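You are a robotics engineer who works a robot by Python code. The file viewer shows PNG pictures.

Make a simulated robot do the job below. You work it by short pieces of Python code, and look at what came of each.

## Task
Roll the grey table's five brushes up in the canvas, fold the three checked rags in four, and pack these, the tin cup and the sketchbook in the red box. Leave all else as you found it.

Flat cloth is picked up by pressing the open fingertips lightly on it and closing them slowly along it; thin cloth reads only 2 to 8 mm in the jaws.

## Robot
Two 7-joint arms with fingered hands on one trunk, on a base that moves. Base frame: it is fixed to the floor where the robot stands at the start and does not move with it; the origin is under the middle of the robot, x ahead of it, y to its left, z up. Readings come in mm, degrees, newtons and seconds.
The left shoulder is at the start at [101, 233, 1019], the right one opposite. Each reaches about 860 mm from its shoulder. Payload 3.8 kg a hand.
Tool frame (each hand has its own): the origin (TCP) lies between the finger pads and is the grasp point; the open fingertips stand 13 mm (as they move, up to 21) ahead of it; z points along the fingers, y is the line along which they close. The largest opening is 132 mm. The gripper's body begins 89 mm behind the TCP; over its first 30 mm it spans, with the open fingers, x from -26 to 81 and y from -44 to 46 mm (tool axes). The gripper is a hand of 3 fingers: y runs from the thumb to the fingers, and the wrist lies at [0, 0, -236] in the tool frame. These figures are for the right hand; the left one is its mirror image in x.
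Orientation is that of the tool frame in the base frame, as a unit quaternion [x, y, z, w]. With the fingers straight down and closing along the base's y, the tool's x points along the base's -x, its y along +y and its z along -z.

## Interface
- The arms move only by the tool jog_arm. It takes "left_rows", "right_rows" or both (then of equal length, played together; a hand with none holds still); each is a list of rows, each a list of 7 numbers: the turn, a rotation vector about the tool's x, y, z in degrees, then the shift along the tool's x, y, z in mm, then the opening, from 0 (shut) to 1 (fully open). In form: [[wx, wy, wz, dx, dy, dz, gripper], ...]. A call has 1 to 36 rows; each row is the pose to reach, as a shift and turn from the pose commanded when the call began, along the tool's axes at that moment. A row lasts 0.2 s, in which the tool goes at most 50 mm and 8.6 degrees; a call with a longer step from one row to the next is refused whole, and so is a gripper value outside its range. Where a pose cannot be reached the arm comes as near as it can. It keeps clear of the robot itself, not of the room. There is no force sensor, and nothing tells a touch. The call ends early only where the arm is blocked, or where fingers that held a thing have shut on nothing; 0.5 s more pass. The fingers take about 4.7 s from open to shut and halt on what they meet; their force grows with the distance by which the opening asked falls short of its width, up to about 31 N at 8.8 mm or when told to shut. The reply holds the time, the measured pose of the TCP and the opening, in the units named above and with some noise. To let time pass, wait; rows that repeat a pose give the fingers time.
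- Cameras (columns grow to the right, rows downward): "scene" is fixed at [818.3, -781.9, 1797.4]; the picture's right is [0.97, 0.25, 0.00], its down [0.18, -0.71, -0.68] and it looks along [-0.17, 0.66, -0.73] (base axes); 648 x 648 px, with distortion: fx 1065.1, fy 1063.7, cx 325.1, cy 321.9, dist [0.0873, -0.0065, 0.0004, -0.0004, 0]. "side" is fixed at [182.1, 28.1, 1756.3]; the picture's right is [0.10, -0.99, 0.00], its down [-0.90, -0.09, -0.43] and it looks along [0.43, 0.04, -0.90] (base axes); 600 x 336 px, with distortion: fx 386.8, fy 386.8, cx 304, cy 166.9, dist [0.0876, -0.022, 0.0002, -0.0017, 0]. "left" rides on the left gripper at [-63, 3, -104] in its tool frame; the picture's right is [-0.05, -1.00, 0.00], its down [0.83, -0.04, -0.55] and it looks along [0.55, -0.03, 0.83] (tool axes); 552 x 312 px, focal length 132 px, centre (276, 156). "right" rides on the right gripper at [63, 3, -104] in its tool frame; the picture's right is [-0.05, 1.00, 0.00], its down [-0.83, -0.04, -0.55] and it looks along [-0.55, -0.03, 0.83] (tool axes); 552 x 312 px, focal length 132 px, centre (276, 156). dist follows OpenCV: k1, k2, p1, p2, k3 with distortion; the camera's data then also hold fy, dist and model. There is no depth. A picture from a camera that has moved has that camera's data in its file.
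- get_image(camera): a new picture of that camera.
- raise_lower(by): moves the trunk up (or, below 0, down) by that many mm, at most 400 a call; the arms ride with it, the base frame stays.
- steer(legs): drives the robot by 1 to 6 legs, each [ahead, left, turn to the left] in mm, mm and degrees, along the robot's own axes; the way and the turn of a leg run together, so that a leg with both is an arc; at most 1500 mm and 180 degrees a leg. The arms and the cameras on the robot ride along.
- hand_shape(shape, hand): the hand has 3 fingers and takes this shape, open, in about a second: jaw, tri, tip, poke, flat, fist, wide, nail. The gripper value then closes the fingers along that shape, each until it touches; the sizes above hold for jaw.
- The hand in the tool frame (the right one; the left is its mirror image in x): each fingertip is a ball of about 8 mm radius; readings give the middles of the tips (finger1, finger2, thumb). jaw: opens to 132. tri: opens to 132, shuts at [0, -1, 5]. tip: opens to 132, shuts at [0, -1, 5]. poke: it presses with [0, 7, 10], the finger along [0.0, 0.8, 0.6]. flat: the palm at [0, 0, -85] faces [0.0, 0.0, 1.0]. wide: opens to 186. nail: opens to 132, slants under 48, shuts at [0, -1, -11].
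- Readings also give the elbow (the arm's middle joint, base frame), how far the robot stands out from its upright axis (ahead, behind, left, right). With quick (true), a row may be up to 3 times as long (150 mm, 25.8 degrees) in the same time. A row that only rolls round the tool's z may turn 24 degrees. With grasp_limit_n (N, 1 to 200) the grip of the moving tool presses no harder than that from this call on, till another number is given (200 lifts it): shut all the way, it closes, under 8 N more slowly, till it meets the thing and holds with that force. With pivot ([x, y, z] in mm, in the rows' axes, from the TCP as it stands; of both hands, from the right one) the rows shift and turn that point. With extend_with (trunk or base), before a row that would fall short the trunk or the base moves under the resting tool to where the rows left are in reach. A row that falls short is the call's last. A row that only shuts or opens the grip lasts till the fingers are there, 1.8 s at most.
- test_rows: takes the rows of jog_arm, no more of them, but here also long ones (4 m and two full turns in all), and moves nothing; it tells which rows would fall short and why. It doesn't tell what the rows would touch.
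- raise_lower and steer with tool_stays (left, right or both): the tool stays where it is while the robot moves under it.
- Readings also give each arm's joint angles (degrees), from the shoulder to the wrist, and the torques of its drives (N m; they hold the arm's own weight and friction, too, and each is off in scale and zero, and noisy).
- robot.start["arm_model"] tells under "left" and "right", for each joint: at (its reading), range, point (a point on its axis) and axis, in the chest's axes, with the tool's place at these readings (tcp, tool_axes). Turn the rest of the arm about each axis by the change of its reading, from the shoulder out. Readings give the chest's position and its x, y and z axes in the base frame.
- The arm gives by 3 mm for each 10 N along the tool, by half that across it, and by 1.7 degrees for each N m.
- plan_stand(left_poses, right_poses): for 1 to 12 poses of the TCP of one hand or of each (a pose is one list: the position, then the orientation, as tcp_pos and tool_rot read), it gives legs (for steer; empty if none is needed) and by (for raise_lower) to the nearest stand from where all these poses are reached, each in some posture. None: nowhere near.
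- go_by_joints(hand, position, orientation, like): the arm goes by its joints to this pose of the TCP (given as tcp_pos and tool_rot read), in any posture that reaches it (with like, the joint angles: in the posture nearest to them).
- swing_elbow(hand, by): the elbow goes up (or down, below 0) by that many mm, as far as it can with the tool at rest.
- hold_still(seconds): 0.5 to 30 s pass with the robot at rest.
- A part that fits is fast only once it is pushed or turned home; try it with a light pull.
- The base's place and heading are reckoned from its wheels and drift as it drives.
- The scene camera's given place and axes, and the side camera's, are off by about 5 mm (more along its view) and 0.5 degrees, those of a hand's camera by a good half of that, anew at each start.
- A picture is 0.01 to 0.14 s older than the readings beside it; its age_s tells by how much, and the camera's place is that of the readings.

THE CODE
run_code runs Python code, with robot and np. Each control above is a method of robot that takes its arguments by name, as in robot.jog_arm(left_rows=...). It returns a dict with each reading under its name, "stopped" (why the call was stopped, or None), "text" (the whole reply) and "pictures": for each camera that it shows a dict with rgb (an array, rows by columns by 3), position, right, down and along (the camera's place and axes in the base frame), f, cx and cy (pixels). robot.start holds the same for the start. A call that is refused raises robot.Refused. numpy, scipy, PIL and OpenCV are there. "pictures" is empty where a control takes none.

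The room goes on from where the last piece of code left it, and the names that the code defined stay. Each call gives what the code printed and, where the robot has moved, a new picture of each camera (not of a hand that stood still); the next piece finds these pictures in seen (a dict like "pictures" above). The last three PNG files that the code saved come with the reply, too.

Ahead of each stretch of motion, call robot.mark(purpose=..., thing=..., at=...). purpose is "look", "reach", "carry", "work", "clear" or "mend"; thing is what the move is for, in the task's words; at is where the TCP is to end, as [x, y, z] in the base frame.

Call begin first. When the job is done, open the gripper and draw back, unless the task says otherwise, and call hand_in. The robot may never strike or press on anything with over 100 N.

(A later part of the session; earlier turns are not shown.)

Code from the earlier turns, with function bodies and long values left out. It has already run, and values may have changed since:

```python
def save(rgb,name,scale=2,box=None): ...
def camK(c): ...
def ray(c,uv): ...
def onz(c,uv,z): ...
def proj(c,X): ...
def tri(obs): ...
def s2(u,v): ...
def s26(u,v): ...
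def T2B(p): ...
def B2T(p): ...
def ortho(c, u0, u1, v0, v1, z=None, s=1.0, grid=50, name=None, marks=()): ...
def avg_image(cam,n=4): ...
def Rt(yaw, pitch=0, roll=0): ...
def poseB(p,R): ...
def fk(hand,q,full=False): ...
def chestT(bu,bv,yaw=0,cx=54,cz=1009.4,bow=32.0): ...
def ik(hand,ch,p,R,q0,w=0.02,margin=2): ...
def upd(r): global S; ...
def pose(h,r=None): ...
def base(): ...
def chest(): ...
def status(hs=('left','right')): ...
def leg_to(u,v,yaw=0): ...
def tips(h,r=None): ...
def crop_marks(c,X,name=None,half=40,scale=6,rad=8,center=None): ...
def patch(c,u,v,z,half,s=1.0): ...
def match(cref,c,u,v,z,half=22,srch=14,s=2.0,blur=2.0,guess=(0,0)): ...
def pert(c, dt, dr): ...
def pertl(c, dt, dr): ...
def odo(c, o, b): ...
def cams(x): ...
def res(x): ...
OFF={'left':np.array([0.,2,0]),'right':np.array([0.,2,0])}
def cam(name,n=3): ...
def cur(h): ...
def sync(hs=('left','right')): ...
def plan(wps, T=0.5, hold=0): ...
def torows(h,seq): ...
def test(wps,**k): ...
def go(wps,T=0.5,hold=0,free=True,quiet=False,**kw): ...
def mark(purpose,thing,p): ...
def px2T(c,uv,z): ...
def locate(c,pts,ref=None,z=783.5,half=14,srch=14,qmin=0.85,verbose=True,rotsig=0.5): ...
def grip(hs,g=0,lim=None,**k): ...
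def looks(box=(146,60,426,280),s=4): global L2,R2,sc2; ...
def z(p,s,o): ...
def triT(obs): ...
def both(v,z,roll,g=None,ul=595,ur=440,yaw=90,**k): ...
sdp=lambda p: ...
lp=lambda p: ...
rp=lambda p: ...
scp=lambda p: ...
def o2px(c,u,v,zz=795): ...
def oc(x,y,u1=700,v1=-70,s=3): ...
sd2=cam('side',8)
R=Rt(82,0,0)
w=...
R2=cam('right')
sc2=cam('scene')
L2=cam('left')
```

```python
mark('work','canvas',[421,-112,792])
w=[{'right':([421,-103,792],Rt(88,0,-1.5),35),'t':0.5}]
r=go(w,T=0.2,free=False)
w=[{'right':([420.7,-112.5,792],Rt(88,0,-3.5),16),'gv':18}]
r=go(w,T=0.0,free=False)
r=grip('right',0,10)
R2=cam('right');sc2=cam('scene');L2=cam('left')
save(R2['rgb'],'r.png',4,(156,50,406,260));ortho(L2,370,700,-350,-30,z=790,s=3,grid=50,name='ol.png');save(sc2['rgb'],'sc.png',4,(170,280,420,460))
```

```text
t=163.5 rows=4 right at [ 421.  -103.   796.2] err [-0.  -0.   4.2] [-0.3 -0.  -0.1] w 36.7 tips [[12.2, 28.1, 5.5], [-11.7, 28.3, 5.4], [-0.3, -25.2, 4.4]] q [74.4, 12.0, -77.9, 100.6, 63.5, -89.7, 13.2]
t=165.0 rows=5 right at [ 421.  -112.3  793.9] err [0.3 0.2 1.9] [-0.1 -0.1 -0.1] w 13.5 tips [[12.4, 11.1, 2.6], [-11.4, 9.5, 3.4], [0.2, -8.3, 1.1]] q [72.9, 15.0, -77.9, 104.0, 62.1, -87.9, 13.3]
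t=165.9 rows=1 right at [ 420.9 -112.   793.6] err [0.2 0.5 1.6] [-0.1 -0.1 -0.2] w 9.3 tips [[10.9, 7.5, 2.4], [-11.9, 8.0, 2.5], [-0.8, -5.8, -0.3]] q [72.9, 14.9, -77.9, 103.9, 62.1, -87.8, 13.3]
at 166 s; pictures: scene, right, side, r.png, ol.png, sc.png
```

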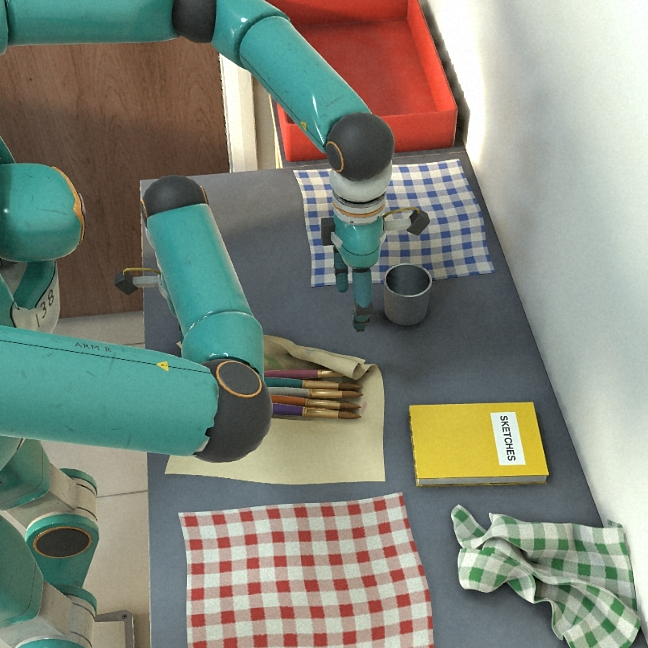

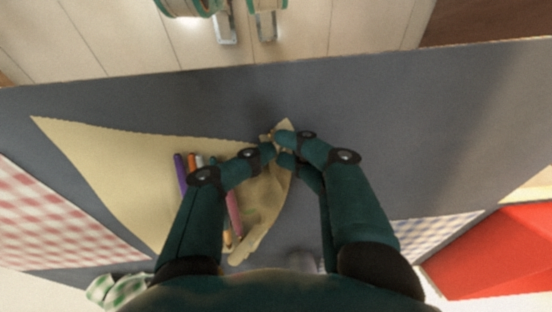

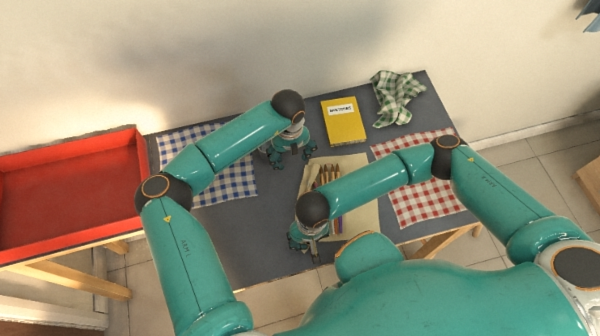

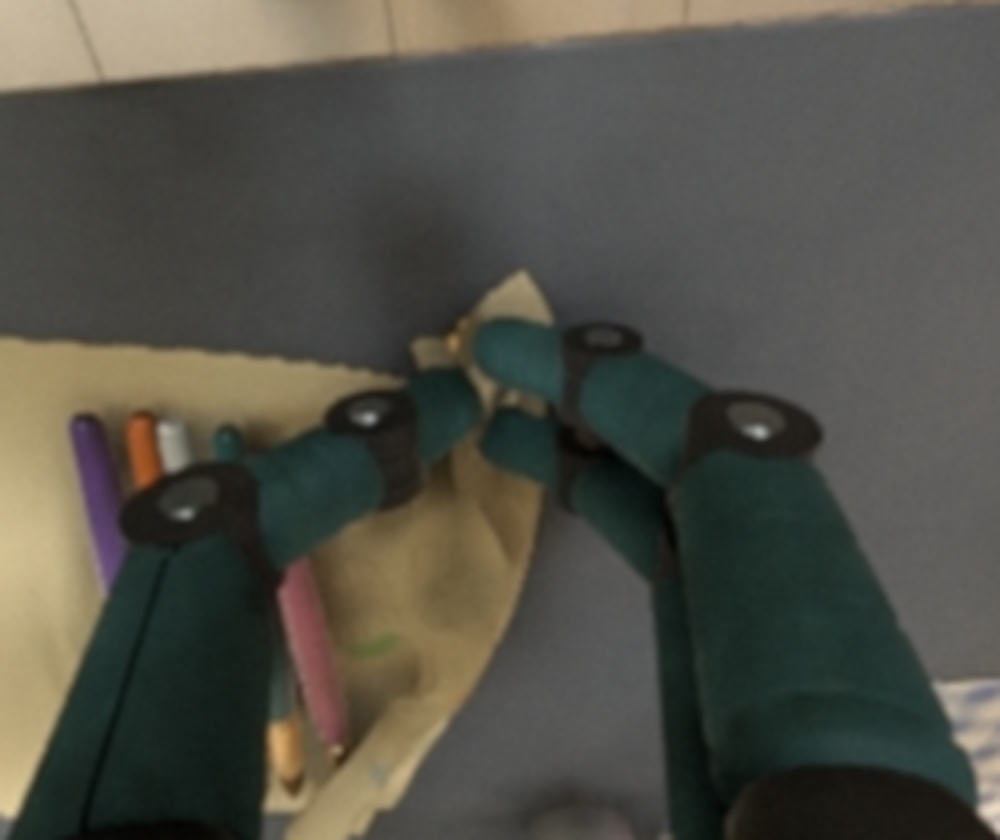

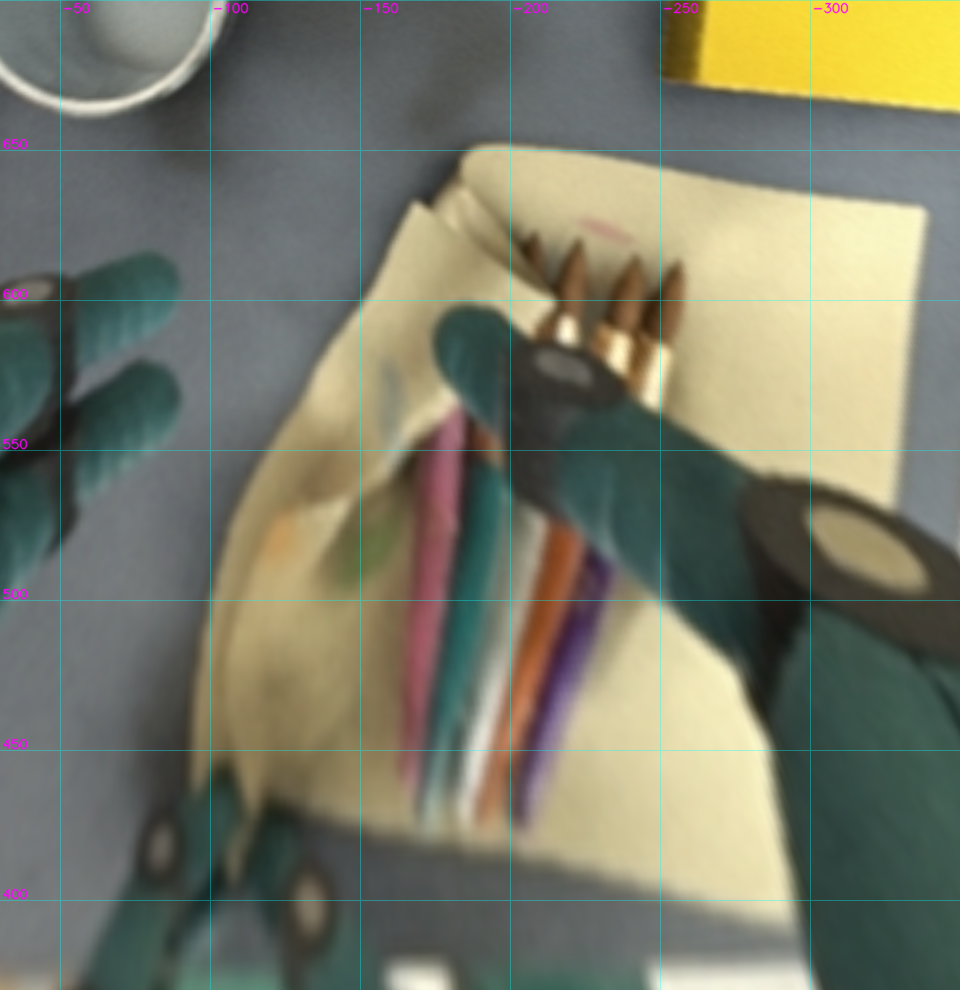

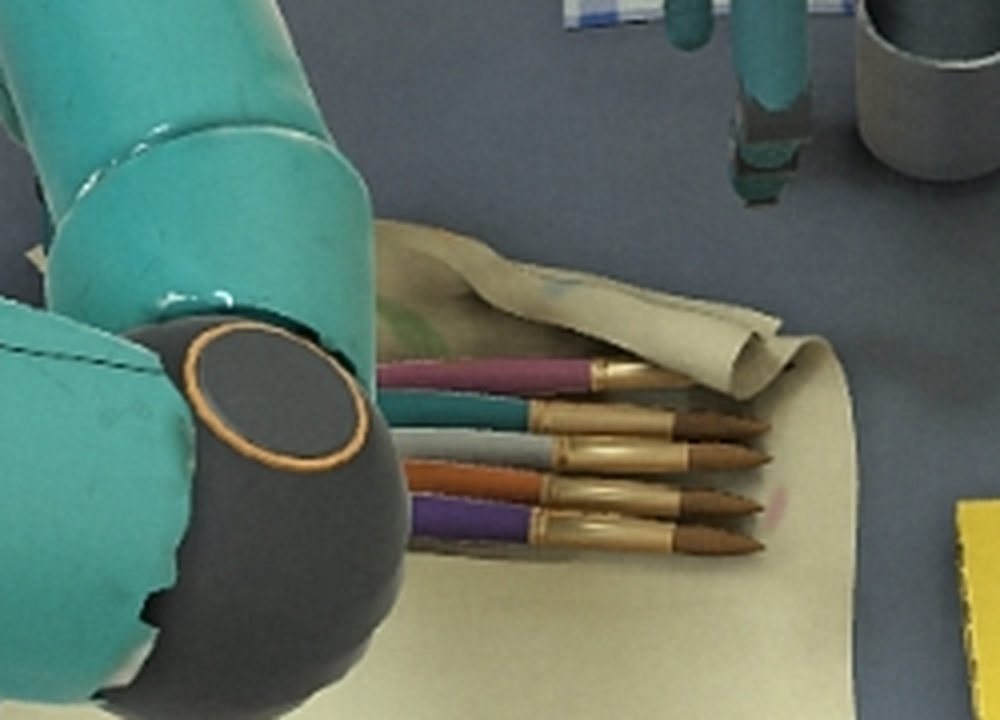

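```python
L2=cam('left',8);sc2=cam('scene',8);sd2=cam('side',8)
save(L2['rgb'],'l.png',6,(246,40,406,200));save(sc2['rgb'],'sc.png',8,(260,320,400,430));save(sd2['rgb'],'sd.png',10,(285,145,375,235))
```

```text
at 166 s; pictures: l.png, sc.png, sd.png
```

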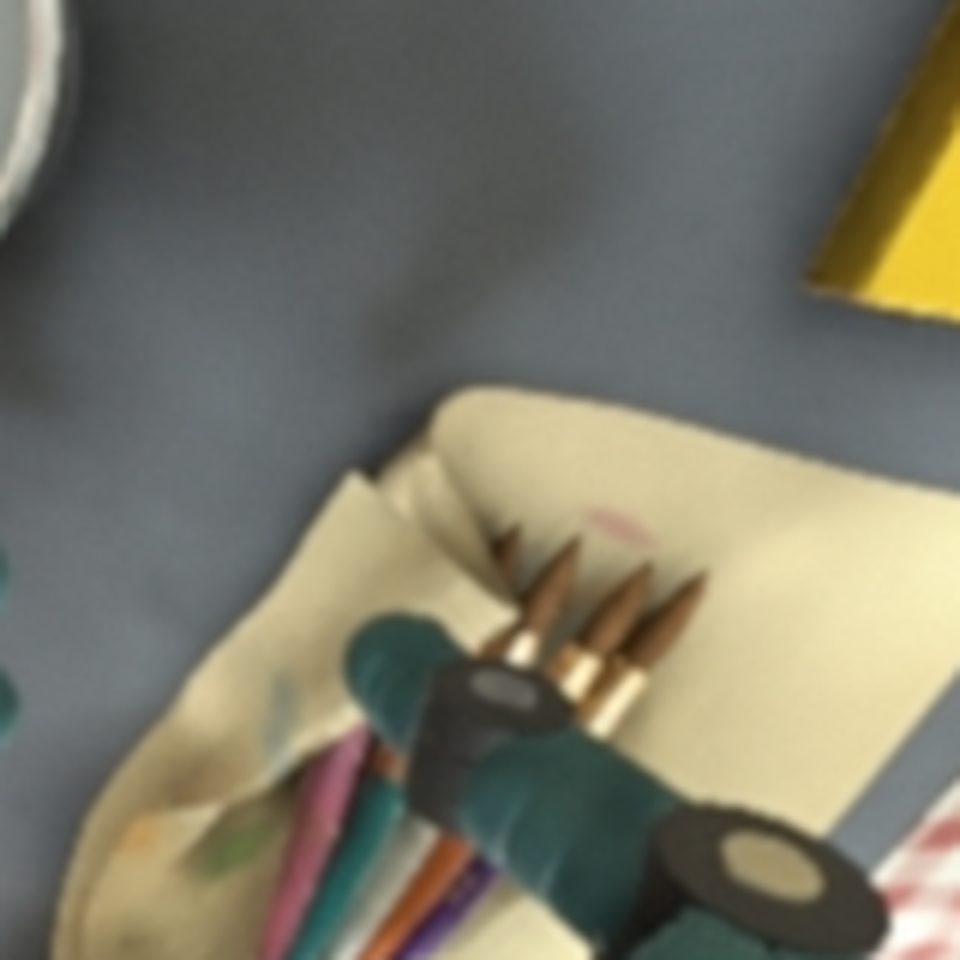

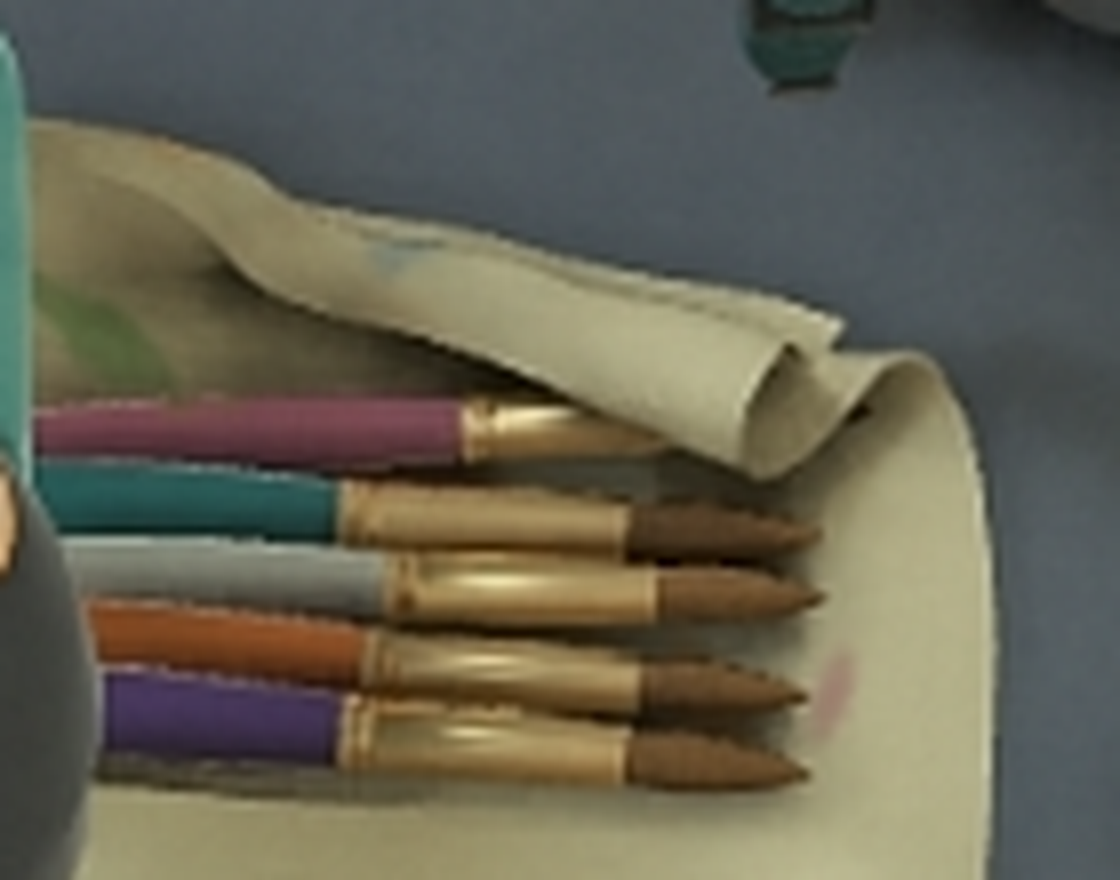

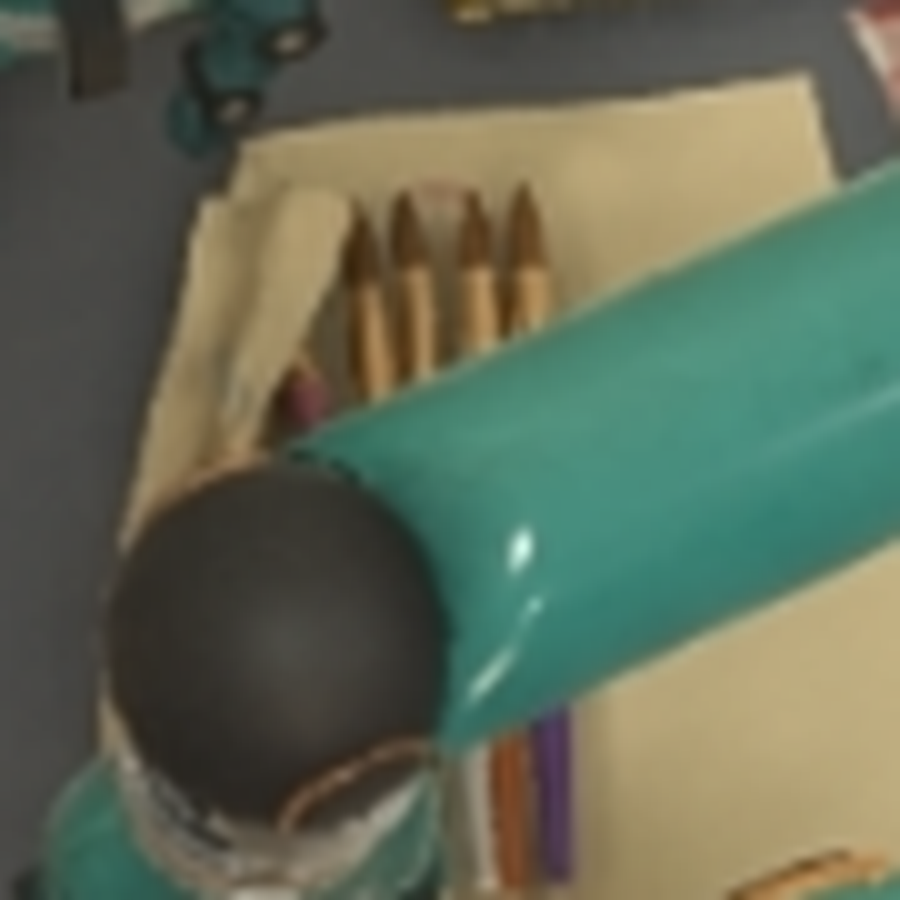

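```python
for name,l,s in [('loop apex',(518,605),(742,425)),('loop top',(470,570),(785,343)),('corner',(355,472),(843,325)),('pocket top',(435,455),(890,362)),('blue spot',(283,715),(397,255)),('teal tip',(519,524),(823,538)),('purple tip',(709,568),(812,775)),('white tip',(582,535),(827,598)),('green',(232,850),(110,340))]:
    X,e=triT([(L2,z(l,6,(246,40))),(sc2,z(s,8,(260,320)))]);print(name,X.round(1),np.round(e,1))
ortho(sc2,350,700,-370,-70,z=785,s=3,name='os.png');
```

```text
loop apex [ 609.8 -204.5  809.1] [1.5 1.5]
loop top [ 618.5 -191.1  811.3] [1.5 1.5]
corner [ 631.2 -169.   788.6] [1. 1.]
pocket top [ 636.9 -183.5  795.2] [1.9 1.9]
blue spot [ 565.9 -156.9  797.7] [5.6 5.6]
teal tip [ 620.9 -209.9  787.3] [0.6 0.6]
purple tip [ 612.3 -257.1  789.5] [1.4 1.4]
white tip [ 619.6 -223.9  789.9] [1. 1.]
green [ 515.3 -152.7  787.8] [1.6 1.6]
at 166 s; pictures: os.png
```

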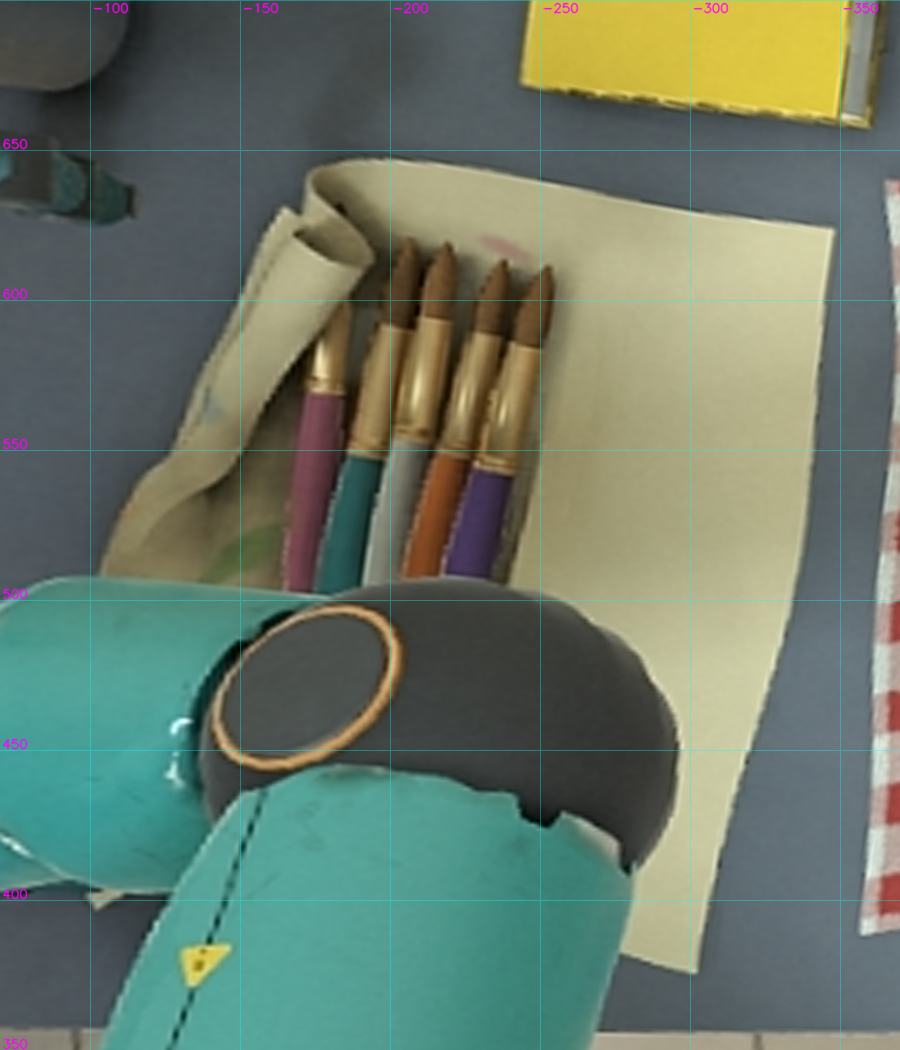

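```python
mark('work','canvas',[419,-138,834])
w=[{'right':([420,-118,812],Rt(86,0,-3.5),None),'v':60},{'right':([419,-138,834],Rt(82,0,-8),None),'v':60}]
r=go(w,T=0.4,free=False)
R2=cam('right');sc2=cam('scene',6);L2=cam('left',6)
save(R2['rgb'],'r.png',4,(156,50,406,260));save(L2['rgb'],'l.png',4,(186,40,436,290));save(sc2['rgb'],'sc.png',5,(170,300,420,460))
```

```text
t=167.7 rows=6 right at [ 418.8 -138.1  834.7] err [-0.2 -0.1  0.7] [ 0.1 -0.   0. ] w 5.1 tips [[12.3, 6.8, 3.5], [-12.1, 6.8, 3.9], [-0.5, -6.4, 0.7]] q [71.7, 22.6, -72.4, 114.9, 63.9, -89.1, 19.9]
at 168 s; pictures: scene, right, side, r.png, l.png, sc.png
```

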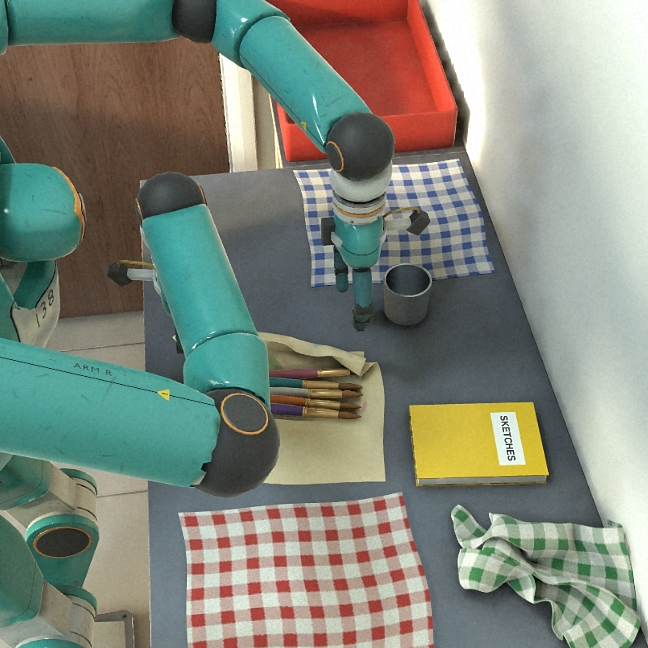

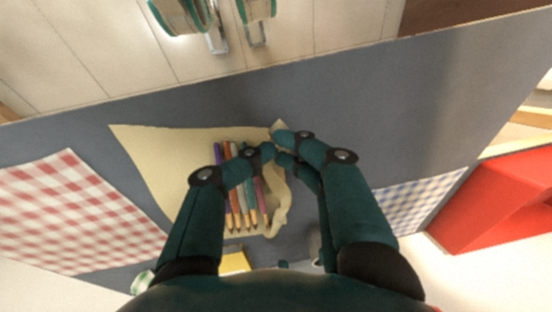

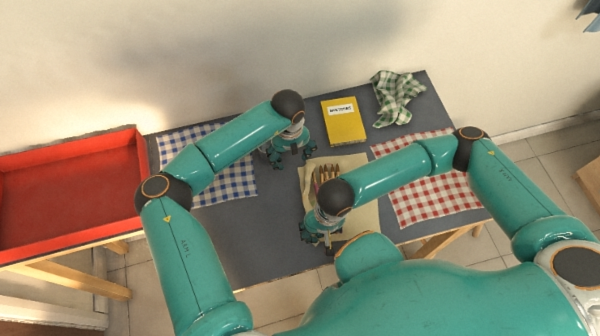

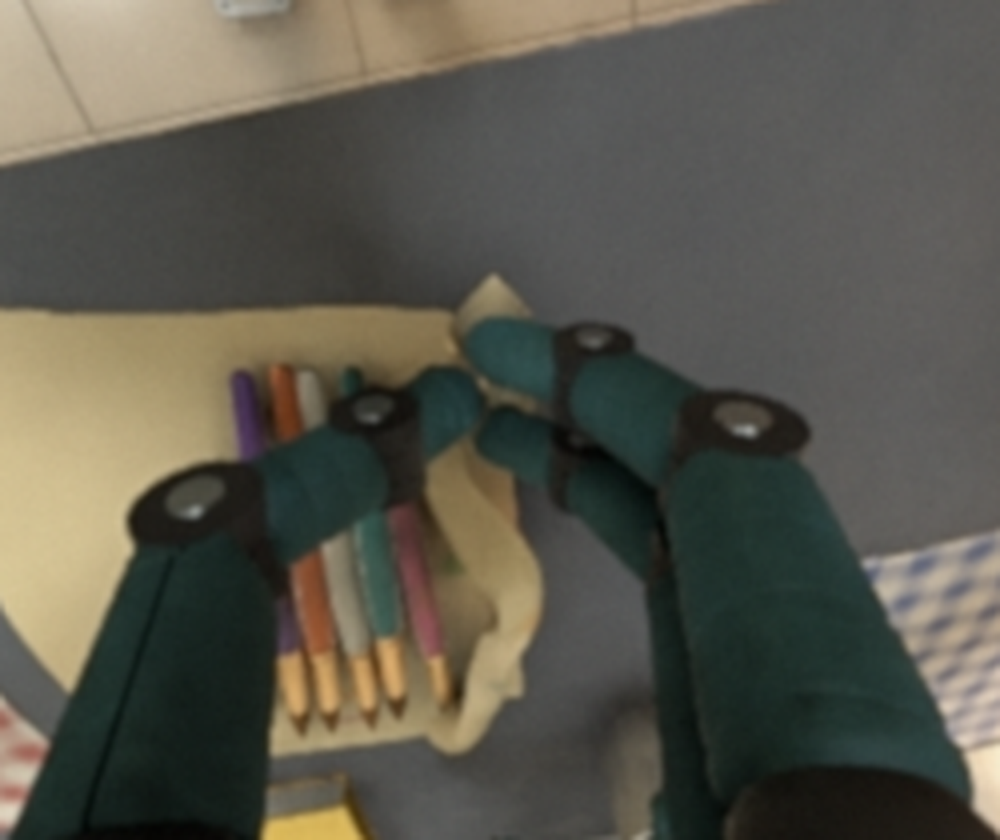

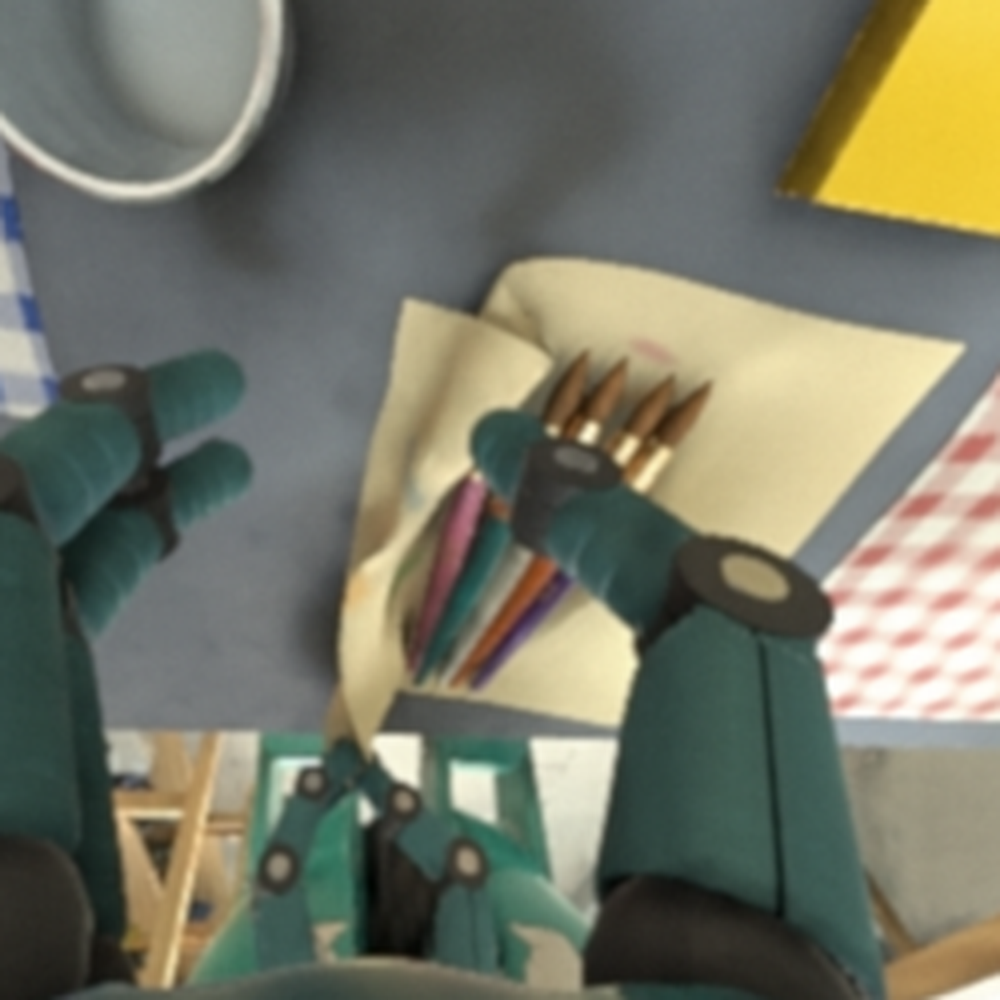

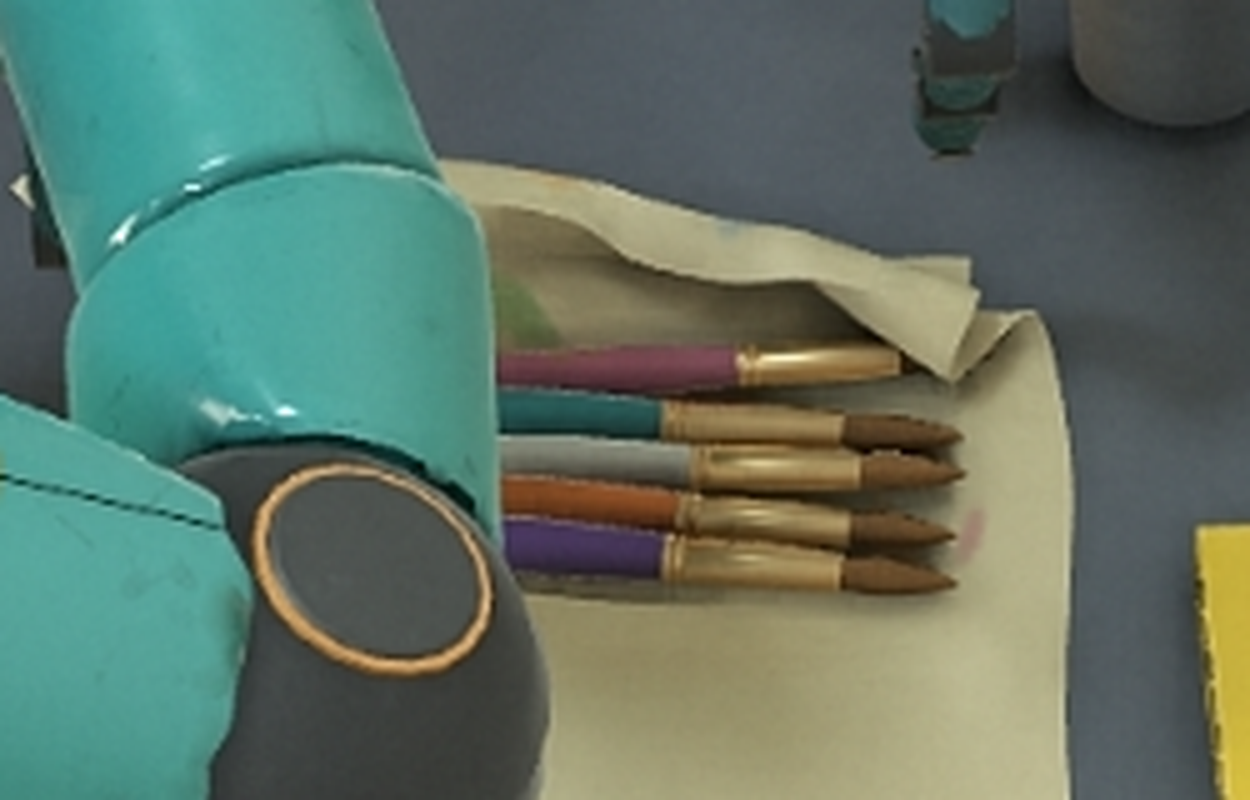

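```python
for name,l,s,rr in [('corner',(405,297),(968,257),(522,695)),('apex',(552,360),(950,380),None),('knee',(478,318),(980,295),None),('pocket top',(505,275),(1032,311),None),('blue',(415,490),(728,228),None),('orange spot',(358,575),(555,180),None)]:
    obs=[(L2,z(l,4,(186,40))),(sc2,z(s,5,(170,300)))]
    if rr: obs.append((R2,z(rr,4,(156,50))))
    X,e=triT(obs);print(name,X.round(1),np.round(e,1))
for q in [(385,400),(365,470),(350,550),(338,630),(340,690)]:
    print(q,[px2T(L2,z(q,4,(186,40)),zz).round(0) for zz in (785,800,815)])
sd2=cam('side',8);save(sd2['rgb'],'sd.png',10,(275,145,375,255))
```

```text
corner [ 633.2 -147.4  781.3] [2.6 1.6 2.7]
apex [ 619.1 -196.5  793.3] [0.3 0.3]
knee [ 631.5 -168.9  791.7] [0.6 0.6]
pocket top [ 644.5 -175.1  790.4] [1.4 1.4]
blue [ 570.8 -152.5  807.4] [1.4 1.4]
orange spot [ 529.3 -133.4  810.8] [1.2 1.2]
(385, 400) [array([ 597., -141.,  785.]), array([ 605., -140.,  800.]), array([ 612., -139.,  815.])]
(365, 470) [array([ 565., -135.,  785.]), array([ 575., -135.,  800.]), array([ 585., -134.,  815.])]
(350, 550) [array([ 520., -131.,  785.]), array([ 534., -131.,  800.]), array([ 548., -130.,  815.])]
(338, 630) [array([ 464., -127.,  785.]), array([ 483., -127.,  800.]), array([ 502., -127.,  815.])]
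(340, 690) [array([ 412., -129.,  785.]), array([ 435., -129.,  800.]), array([ 458., -129.,  815.])]
at 168 s; pictures: sd.png
```

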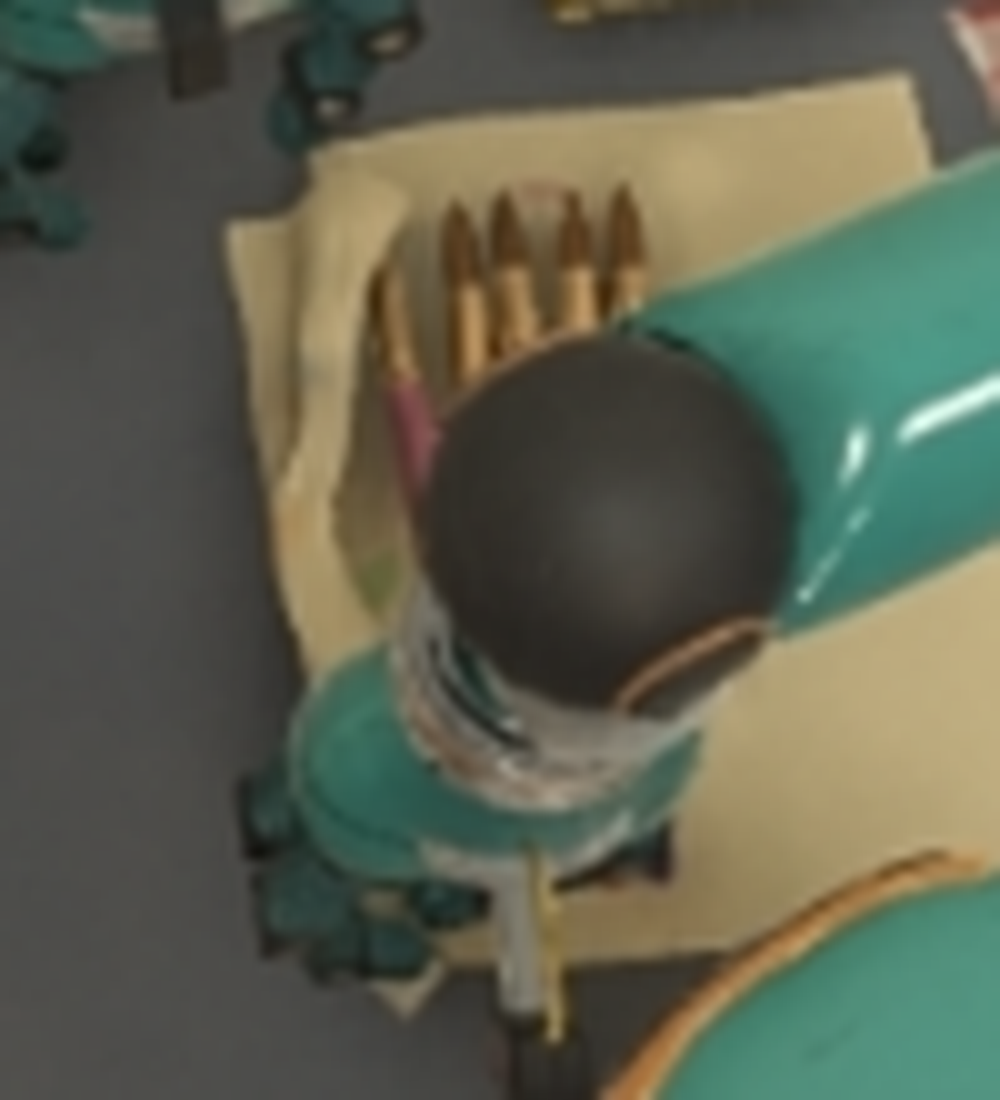

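```python
def tcp_for(pt,R,w,side):
    # TCP such that the fingers' (side=+1) or the thumb's (side=-1) ball centre is at pt
    return np.array(pt,float)-R@np.array([0,side*(w/2+7.7),5.0])
Ra=Rt(82,0,14);Rb=Rt(82,0,8)
p0=tcp_for([608,-151,787.5],Ra,35,1);p1=tcp_for([620,-97,787.5],Rb,35,1);print(p0,p1)
mark('mend','canvas',p1)
w=[{'left':(p0+[0,0,30],Ra,35)},{'left':(p0,Ra,35),'v':70},{'left':(p0+[0,2,0],Ra,35),'t':0.25},{'left':(p1,Rb,35),'v':45}]
test(w)
r=go(w,T=0.3,free=False)
print(B2T(tips('left'))-OFF['left'])
R2=cam('right');sc2=cam('scene',6);L2=cam('left',6)
save(R2['rgb'],'r.png',4,(156,50,406,260));save(L2['rgb'],'l.png',4,(166,40,416,290));save(sc2['rgb'],'sc.png',5,(170,280,420,440))
```

```text
[ 604.5 -174.   798.4] [ 616.5 -121.   795.9]
15 rows: every row is in reach
left fingertips at the last pose, as now bent (base frame): [[623.0, 157.0, 790.0], [600.0, 151.0, 789.0], [627.0, 90.0, 800.0]]
t=170.9 rows=14 left at [ 615.7 -122.9  799.4] err [-0.8 -1.8  3.5] [ 0.  -0.1  0.1] w 35.5 tips [[-11.9, 25.8, 4.8], [11.3, 24.7, 4.4], [0.2, -27.4, 3.8]] q [74.0, 40.1, -72.1, 87.0, -101.7, 73.7, -36.4]
[[ 631.1  -99.8  791.4]
 [ 607.9  -97.7  791.4]
 [ 611.7 -150.2  799.4]]
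at 171 s; pictures: scene, left, side, r.png, l.png, sc.png
```

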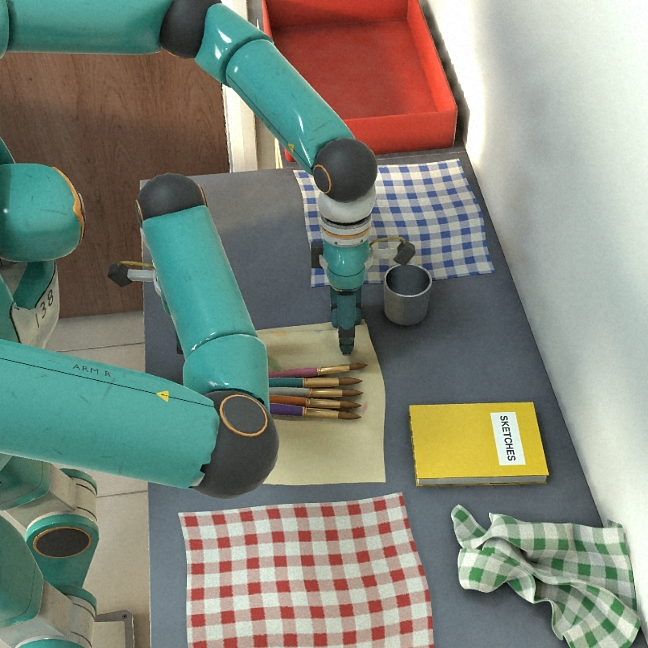

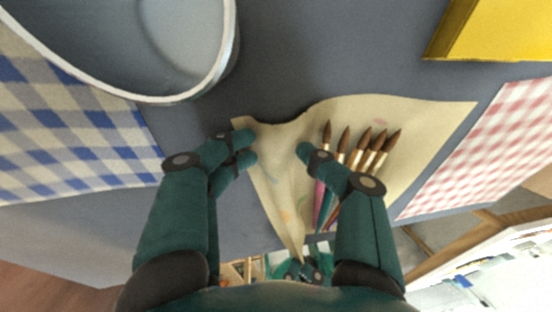

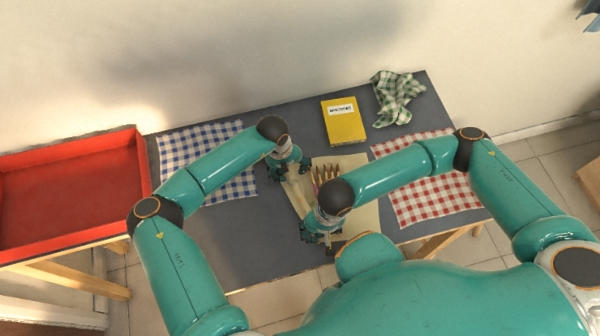

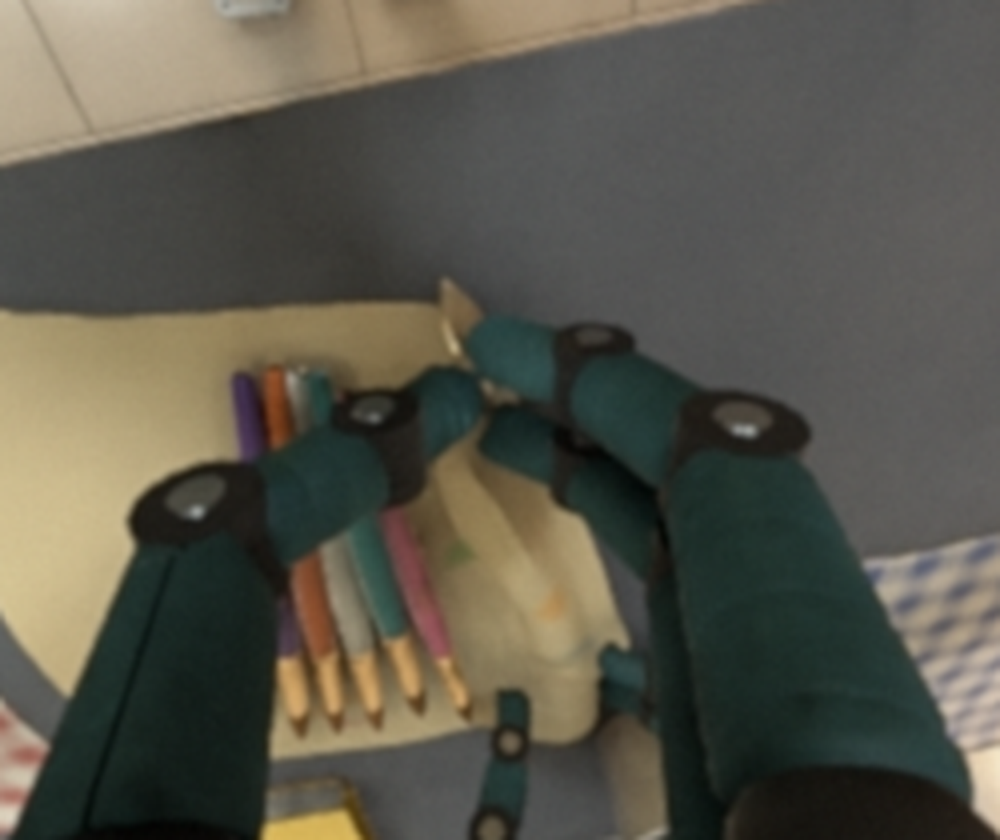

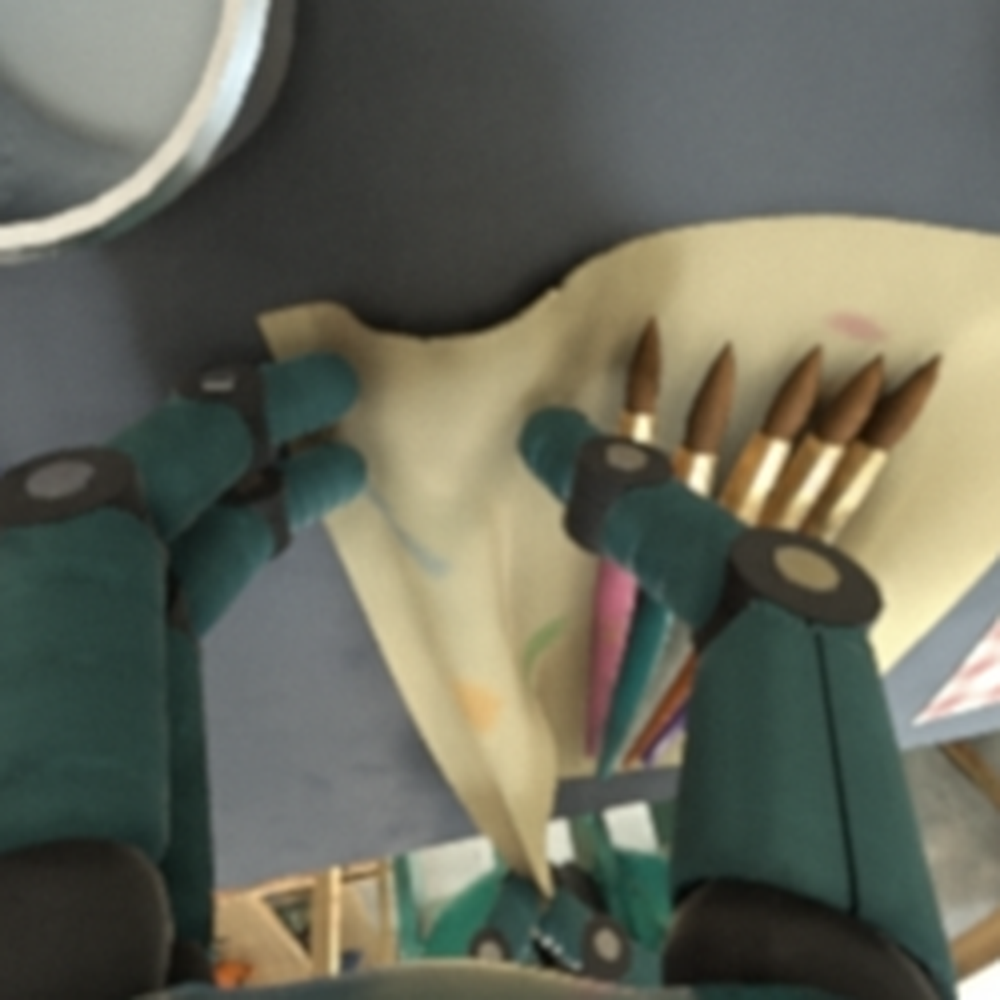

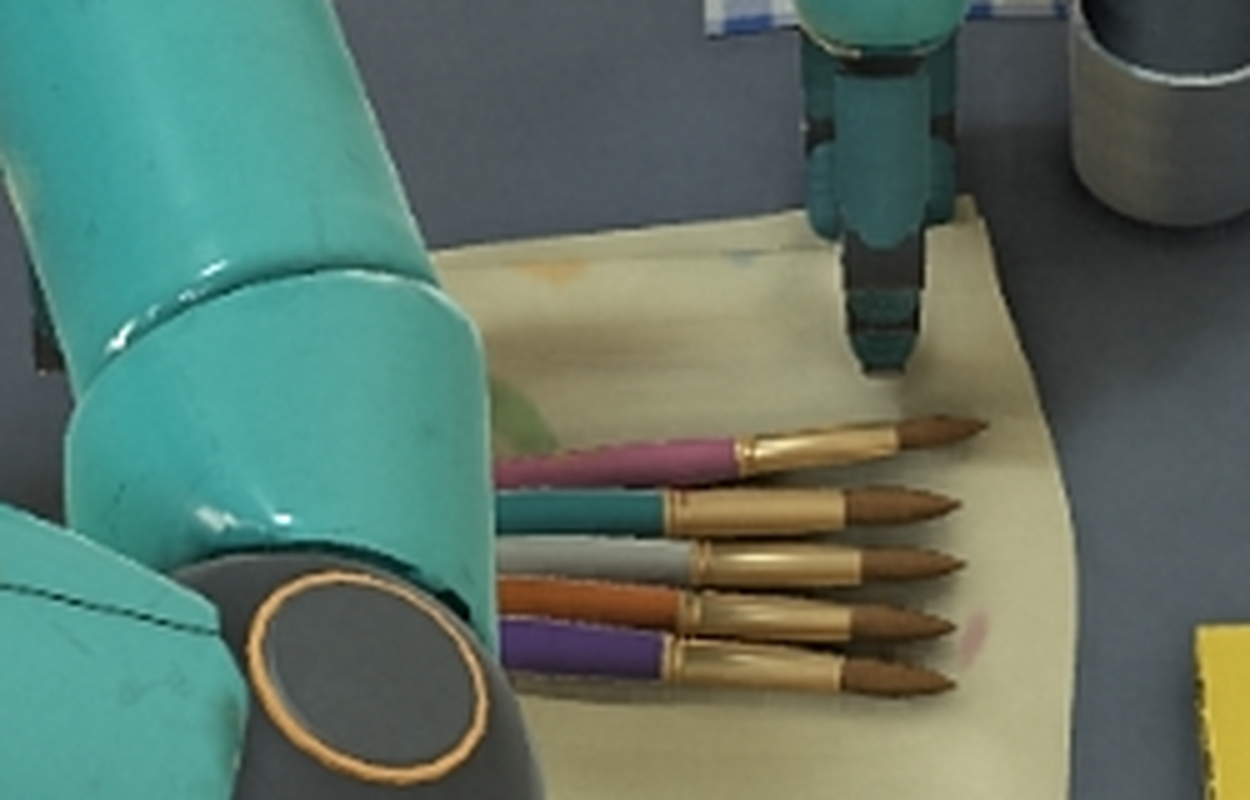

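```python
def curve3d(cA,ptsA,cB,ptsB):
    # points of a 3D curve seen as polylines in two cameras: for each point of A, the depth at which it falls on B's polyline
    out=[];PB=np.array(ptsB,float)
    for a in ptsA:
        zs=np.arange(775,870,.5);X=np.array([onz(cA,a,zz) for zz in zs]);q=proj(cB,X)
        d=np.full(len(zs),1e9)
        for s,e in zip(PB[:-1],PB[1:]):
            t=np.clip((q-s)@(e-s)/((e-s)@(e-s)),0,1);d=np.minimum(d,np.linalg.norm(q-s-t[:,None]*(e-s),axis=1))
        i=d.argmin();out.append(np.r_[B2T(X[i]),d[i]])
    return np.array(out)
eL=[z(q,4,(166,40)) for q in [(260,320),(325,520),(375,632),(420,735),(465,810),(505,875)]]
eS=[z(q,5,(170,280)) for q in [(970,196),(805,210),(700,223),(600,235),(520,243),(440,252)]]
eR=[z(q,4,(156,50)) for q in [(632,648),(612,590),(597,548),(582,518)]]
print(curve3d(sc2,eS,L2,eL).round(1));print(curve3d(R2,eR,L2,eL).round(1));print(curve3d(R2,eR,sc2,eS).round(1))
for q in [(548,890),(515,885)]: print([px2T(L2,z(q,4,(166,40)),zz).round(0) for zz in (800,815,830)])
print(B2T(tips('right'))-OFF['right'])
```

```text
[[ 642.1  -87.5  777.5    1.5]
 [ 598.   -89.1  780.5    0.1]
 [ 570.1  -91.6  782.5    0.1]
 [ 543.4  -96.3  787.     0.1]
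 [ 522.4 -100.4  791.5    0. ]
 [ 501.6 -103.8  795.     0.1]]
[[ 585.5  -94.8  799.     0. ]
 [ 530.8 -104.1  807.5    0. ]
 [ 503.6 -108.8  809.5    0. ]
 [ 485.5 -113.3  811.5    0.1]]
[[ 618.   -88.2  779.     0. ]
 [ 553.2  -99.4  790.5    0. ]
 [ 517.1 -105.8  797.5    0.1]
 [ 500.  -110.1  797.     2.8]]
[array([ 327., -156.,  800.]), array([ 378., -150.,  815.]), array([ 429., -144.,  830.])]
[array([ 343., -139.,  800.]), array([ 392., -135.,  815.]), array([ 440., -132.,  830.])]
[[ 407.7 -129.3  831.3]
 [ 431.9 -132.6  830.4]
 [ 418.6 -144.4  832. ]]
at 171 s; pictures: none, as the robot has not moved
```

```python
def tool_pt(h,c,uv,x):
    # point in the tool frame seen at pixel uv by the hand's own camera, on the plane tool-x = x
    p,R=pose(h);p=p-OFF[h]
    a=B2T(np.array(c['position'],float));b=B2T(onz(c,uv,700.));a=R.T@(a-p);b=R.T@(b-p)
    return a+(b-a)*(x-a[0])/(b[0]-a[0])
for n,q,x in [('f tip',(325,385),-12),('f j1 cap',(218,381),-21),('f j2 cap',(60,480),-23),('th tip',(553,440),0),('th j1 cap',(625,457),-9),('th j2 cap',(805,570),-11)]:
    print(n,tool_pt('left',L2,z(q,4,(166,40)),x).round(1))
print(robot.start['arm_model']['left'].keys() if isinstance(robot.start['arm_model']['left'],dict) else '')
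print([ (j['range']) for j in robot.start['arm_model']['left']['joints']] if 'joints' in robot.start['arm_model']['left'] else robot.start['arm_model']['left'])
print([ (j['range']) for j in robot.start['arm_model']['right']['joints']] if 'joints' in robot.start['arm_model']['right'] else '')
```

```text
f tip [-12.   24.3  -0.6]
f j1 cap [-21.   38.7 -19.6]
f j2 cap [-23.   45.5 -52.6]
th tip [ -0.  -27.2   0.9]
th j1 cap [ -9.  -35.9 -19.5]
th j2 cap [-11.  -52.  -50.5]
dict_keys(['at', 'range', 'point', 'axis', 'slides', 'tcp', 'tool_axes'])
{'at': [134.73, 88.94, -77.14, 116.86, -66.11, 98.29, -30.08], 'range': [[-66.0, 170.0], [-23.0, 147.0], [-147.0, 147.0], [2.0, 144.0], [-164.0, 164.0], [-115.0, 115.0], [-172.0, 172.0]], 'point': [[20.0, 173.9, 0.0], [34.5, 232.6, 33.2], [56.0, 314.1, 80.7], [121.0, 488.5, 211.8], [166.6, 422.3, 270.8], [236.7, 249.4, 349.3], [266.2, 249.6, 302.9]], 'axis': [[0.0, -0.9553, -0.2955], [-0.7038, -0.2099, 0.6787], [-0.2224, -0.8422, -0.4912], [0.8363, 0.0941, -0.5401], [-0.3466, 0.8541, -0.3878], [0.7272, 0.5058, 0.4641], [-0.5364, -0.0032, 0.8439]], 'slides': [False, False, False, False, False, False, False], 'tcp': [363.5, 250.2, 149.8], 'tool_axes': [[-0.8439, -0.0054, -0.5364], [-0.0062, 1.0, -0.0002], [0.5364, 0.0032, -0.8439]]}
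at 171 s; pictures: none, as the robot has not moved
```

```python
Rc=Rt(92,0,35)
pa=tcp_for([560,-82,818],Rt(88,0,22),43,1);pb=tcp_for([497,-80,794],Rc,50,1);pc=tcp_for([497,-124,792],Rc,50,1);print(pa,pb,pc)
mark('reach','canvas',pc)
w=[{'left':([614,-120,818],Rt(83,0,11),37),'v':80},{'left':(pa,Rt(88,0,22),43)},{'left':(pb,Rc,50),'v':120},{'left':(pc,Rc,50),'v':50}]
r=test(w)
if 'every row' in r['text']:
    r=go(w,T=0.35)
    print(B2T(tips('left'))-OFF['left'])
    R2=cam('right');sc2=cam('scene',6);L2=cam('left',6)
    save(R2['rgb'],'r.png',4,(156,50,406,260));save(L2['rgb'],'l.png',4,(166,40,416,290));save(sc2['rgb'],'sc.png',5,(170,280,420,440))
```

```text
[ 559.  -107.2  833.6] [ 498.1 -103.9  816.8] [ 498.1 -147.9  814.8]
13 rows: every row is in reach
left fingertips at the last pose, as now bent (base frame): [[523.0, 75.0, 799.0], [501.0, 65.0, 800.0], [530.0, 32.0, 830.0]]
t=173.6 rows=12 left at [ 497.9 -147.7  815. ] err [-0.2  0.2  0.2] [ 0.1 -0.2  0.1] w 49.4 tips [[-12.2, 31.9, 4.6], [11.9, 33.2, 4.2], [0.4, -33.8, 3.9]] q [53.5, 55.4, -62.7, 116.4, -103.1, 52.2, -23.0]
[[ 509.  -123.9  792.8]
 [ 484.9 -123.3  792.8]
 [ 498.7 -177.7  831.1]]
at 174 s; pictures: scene, left, side, r.png, l.png, sc.png
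```

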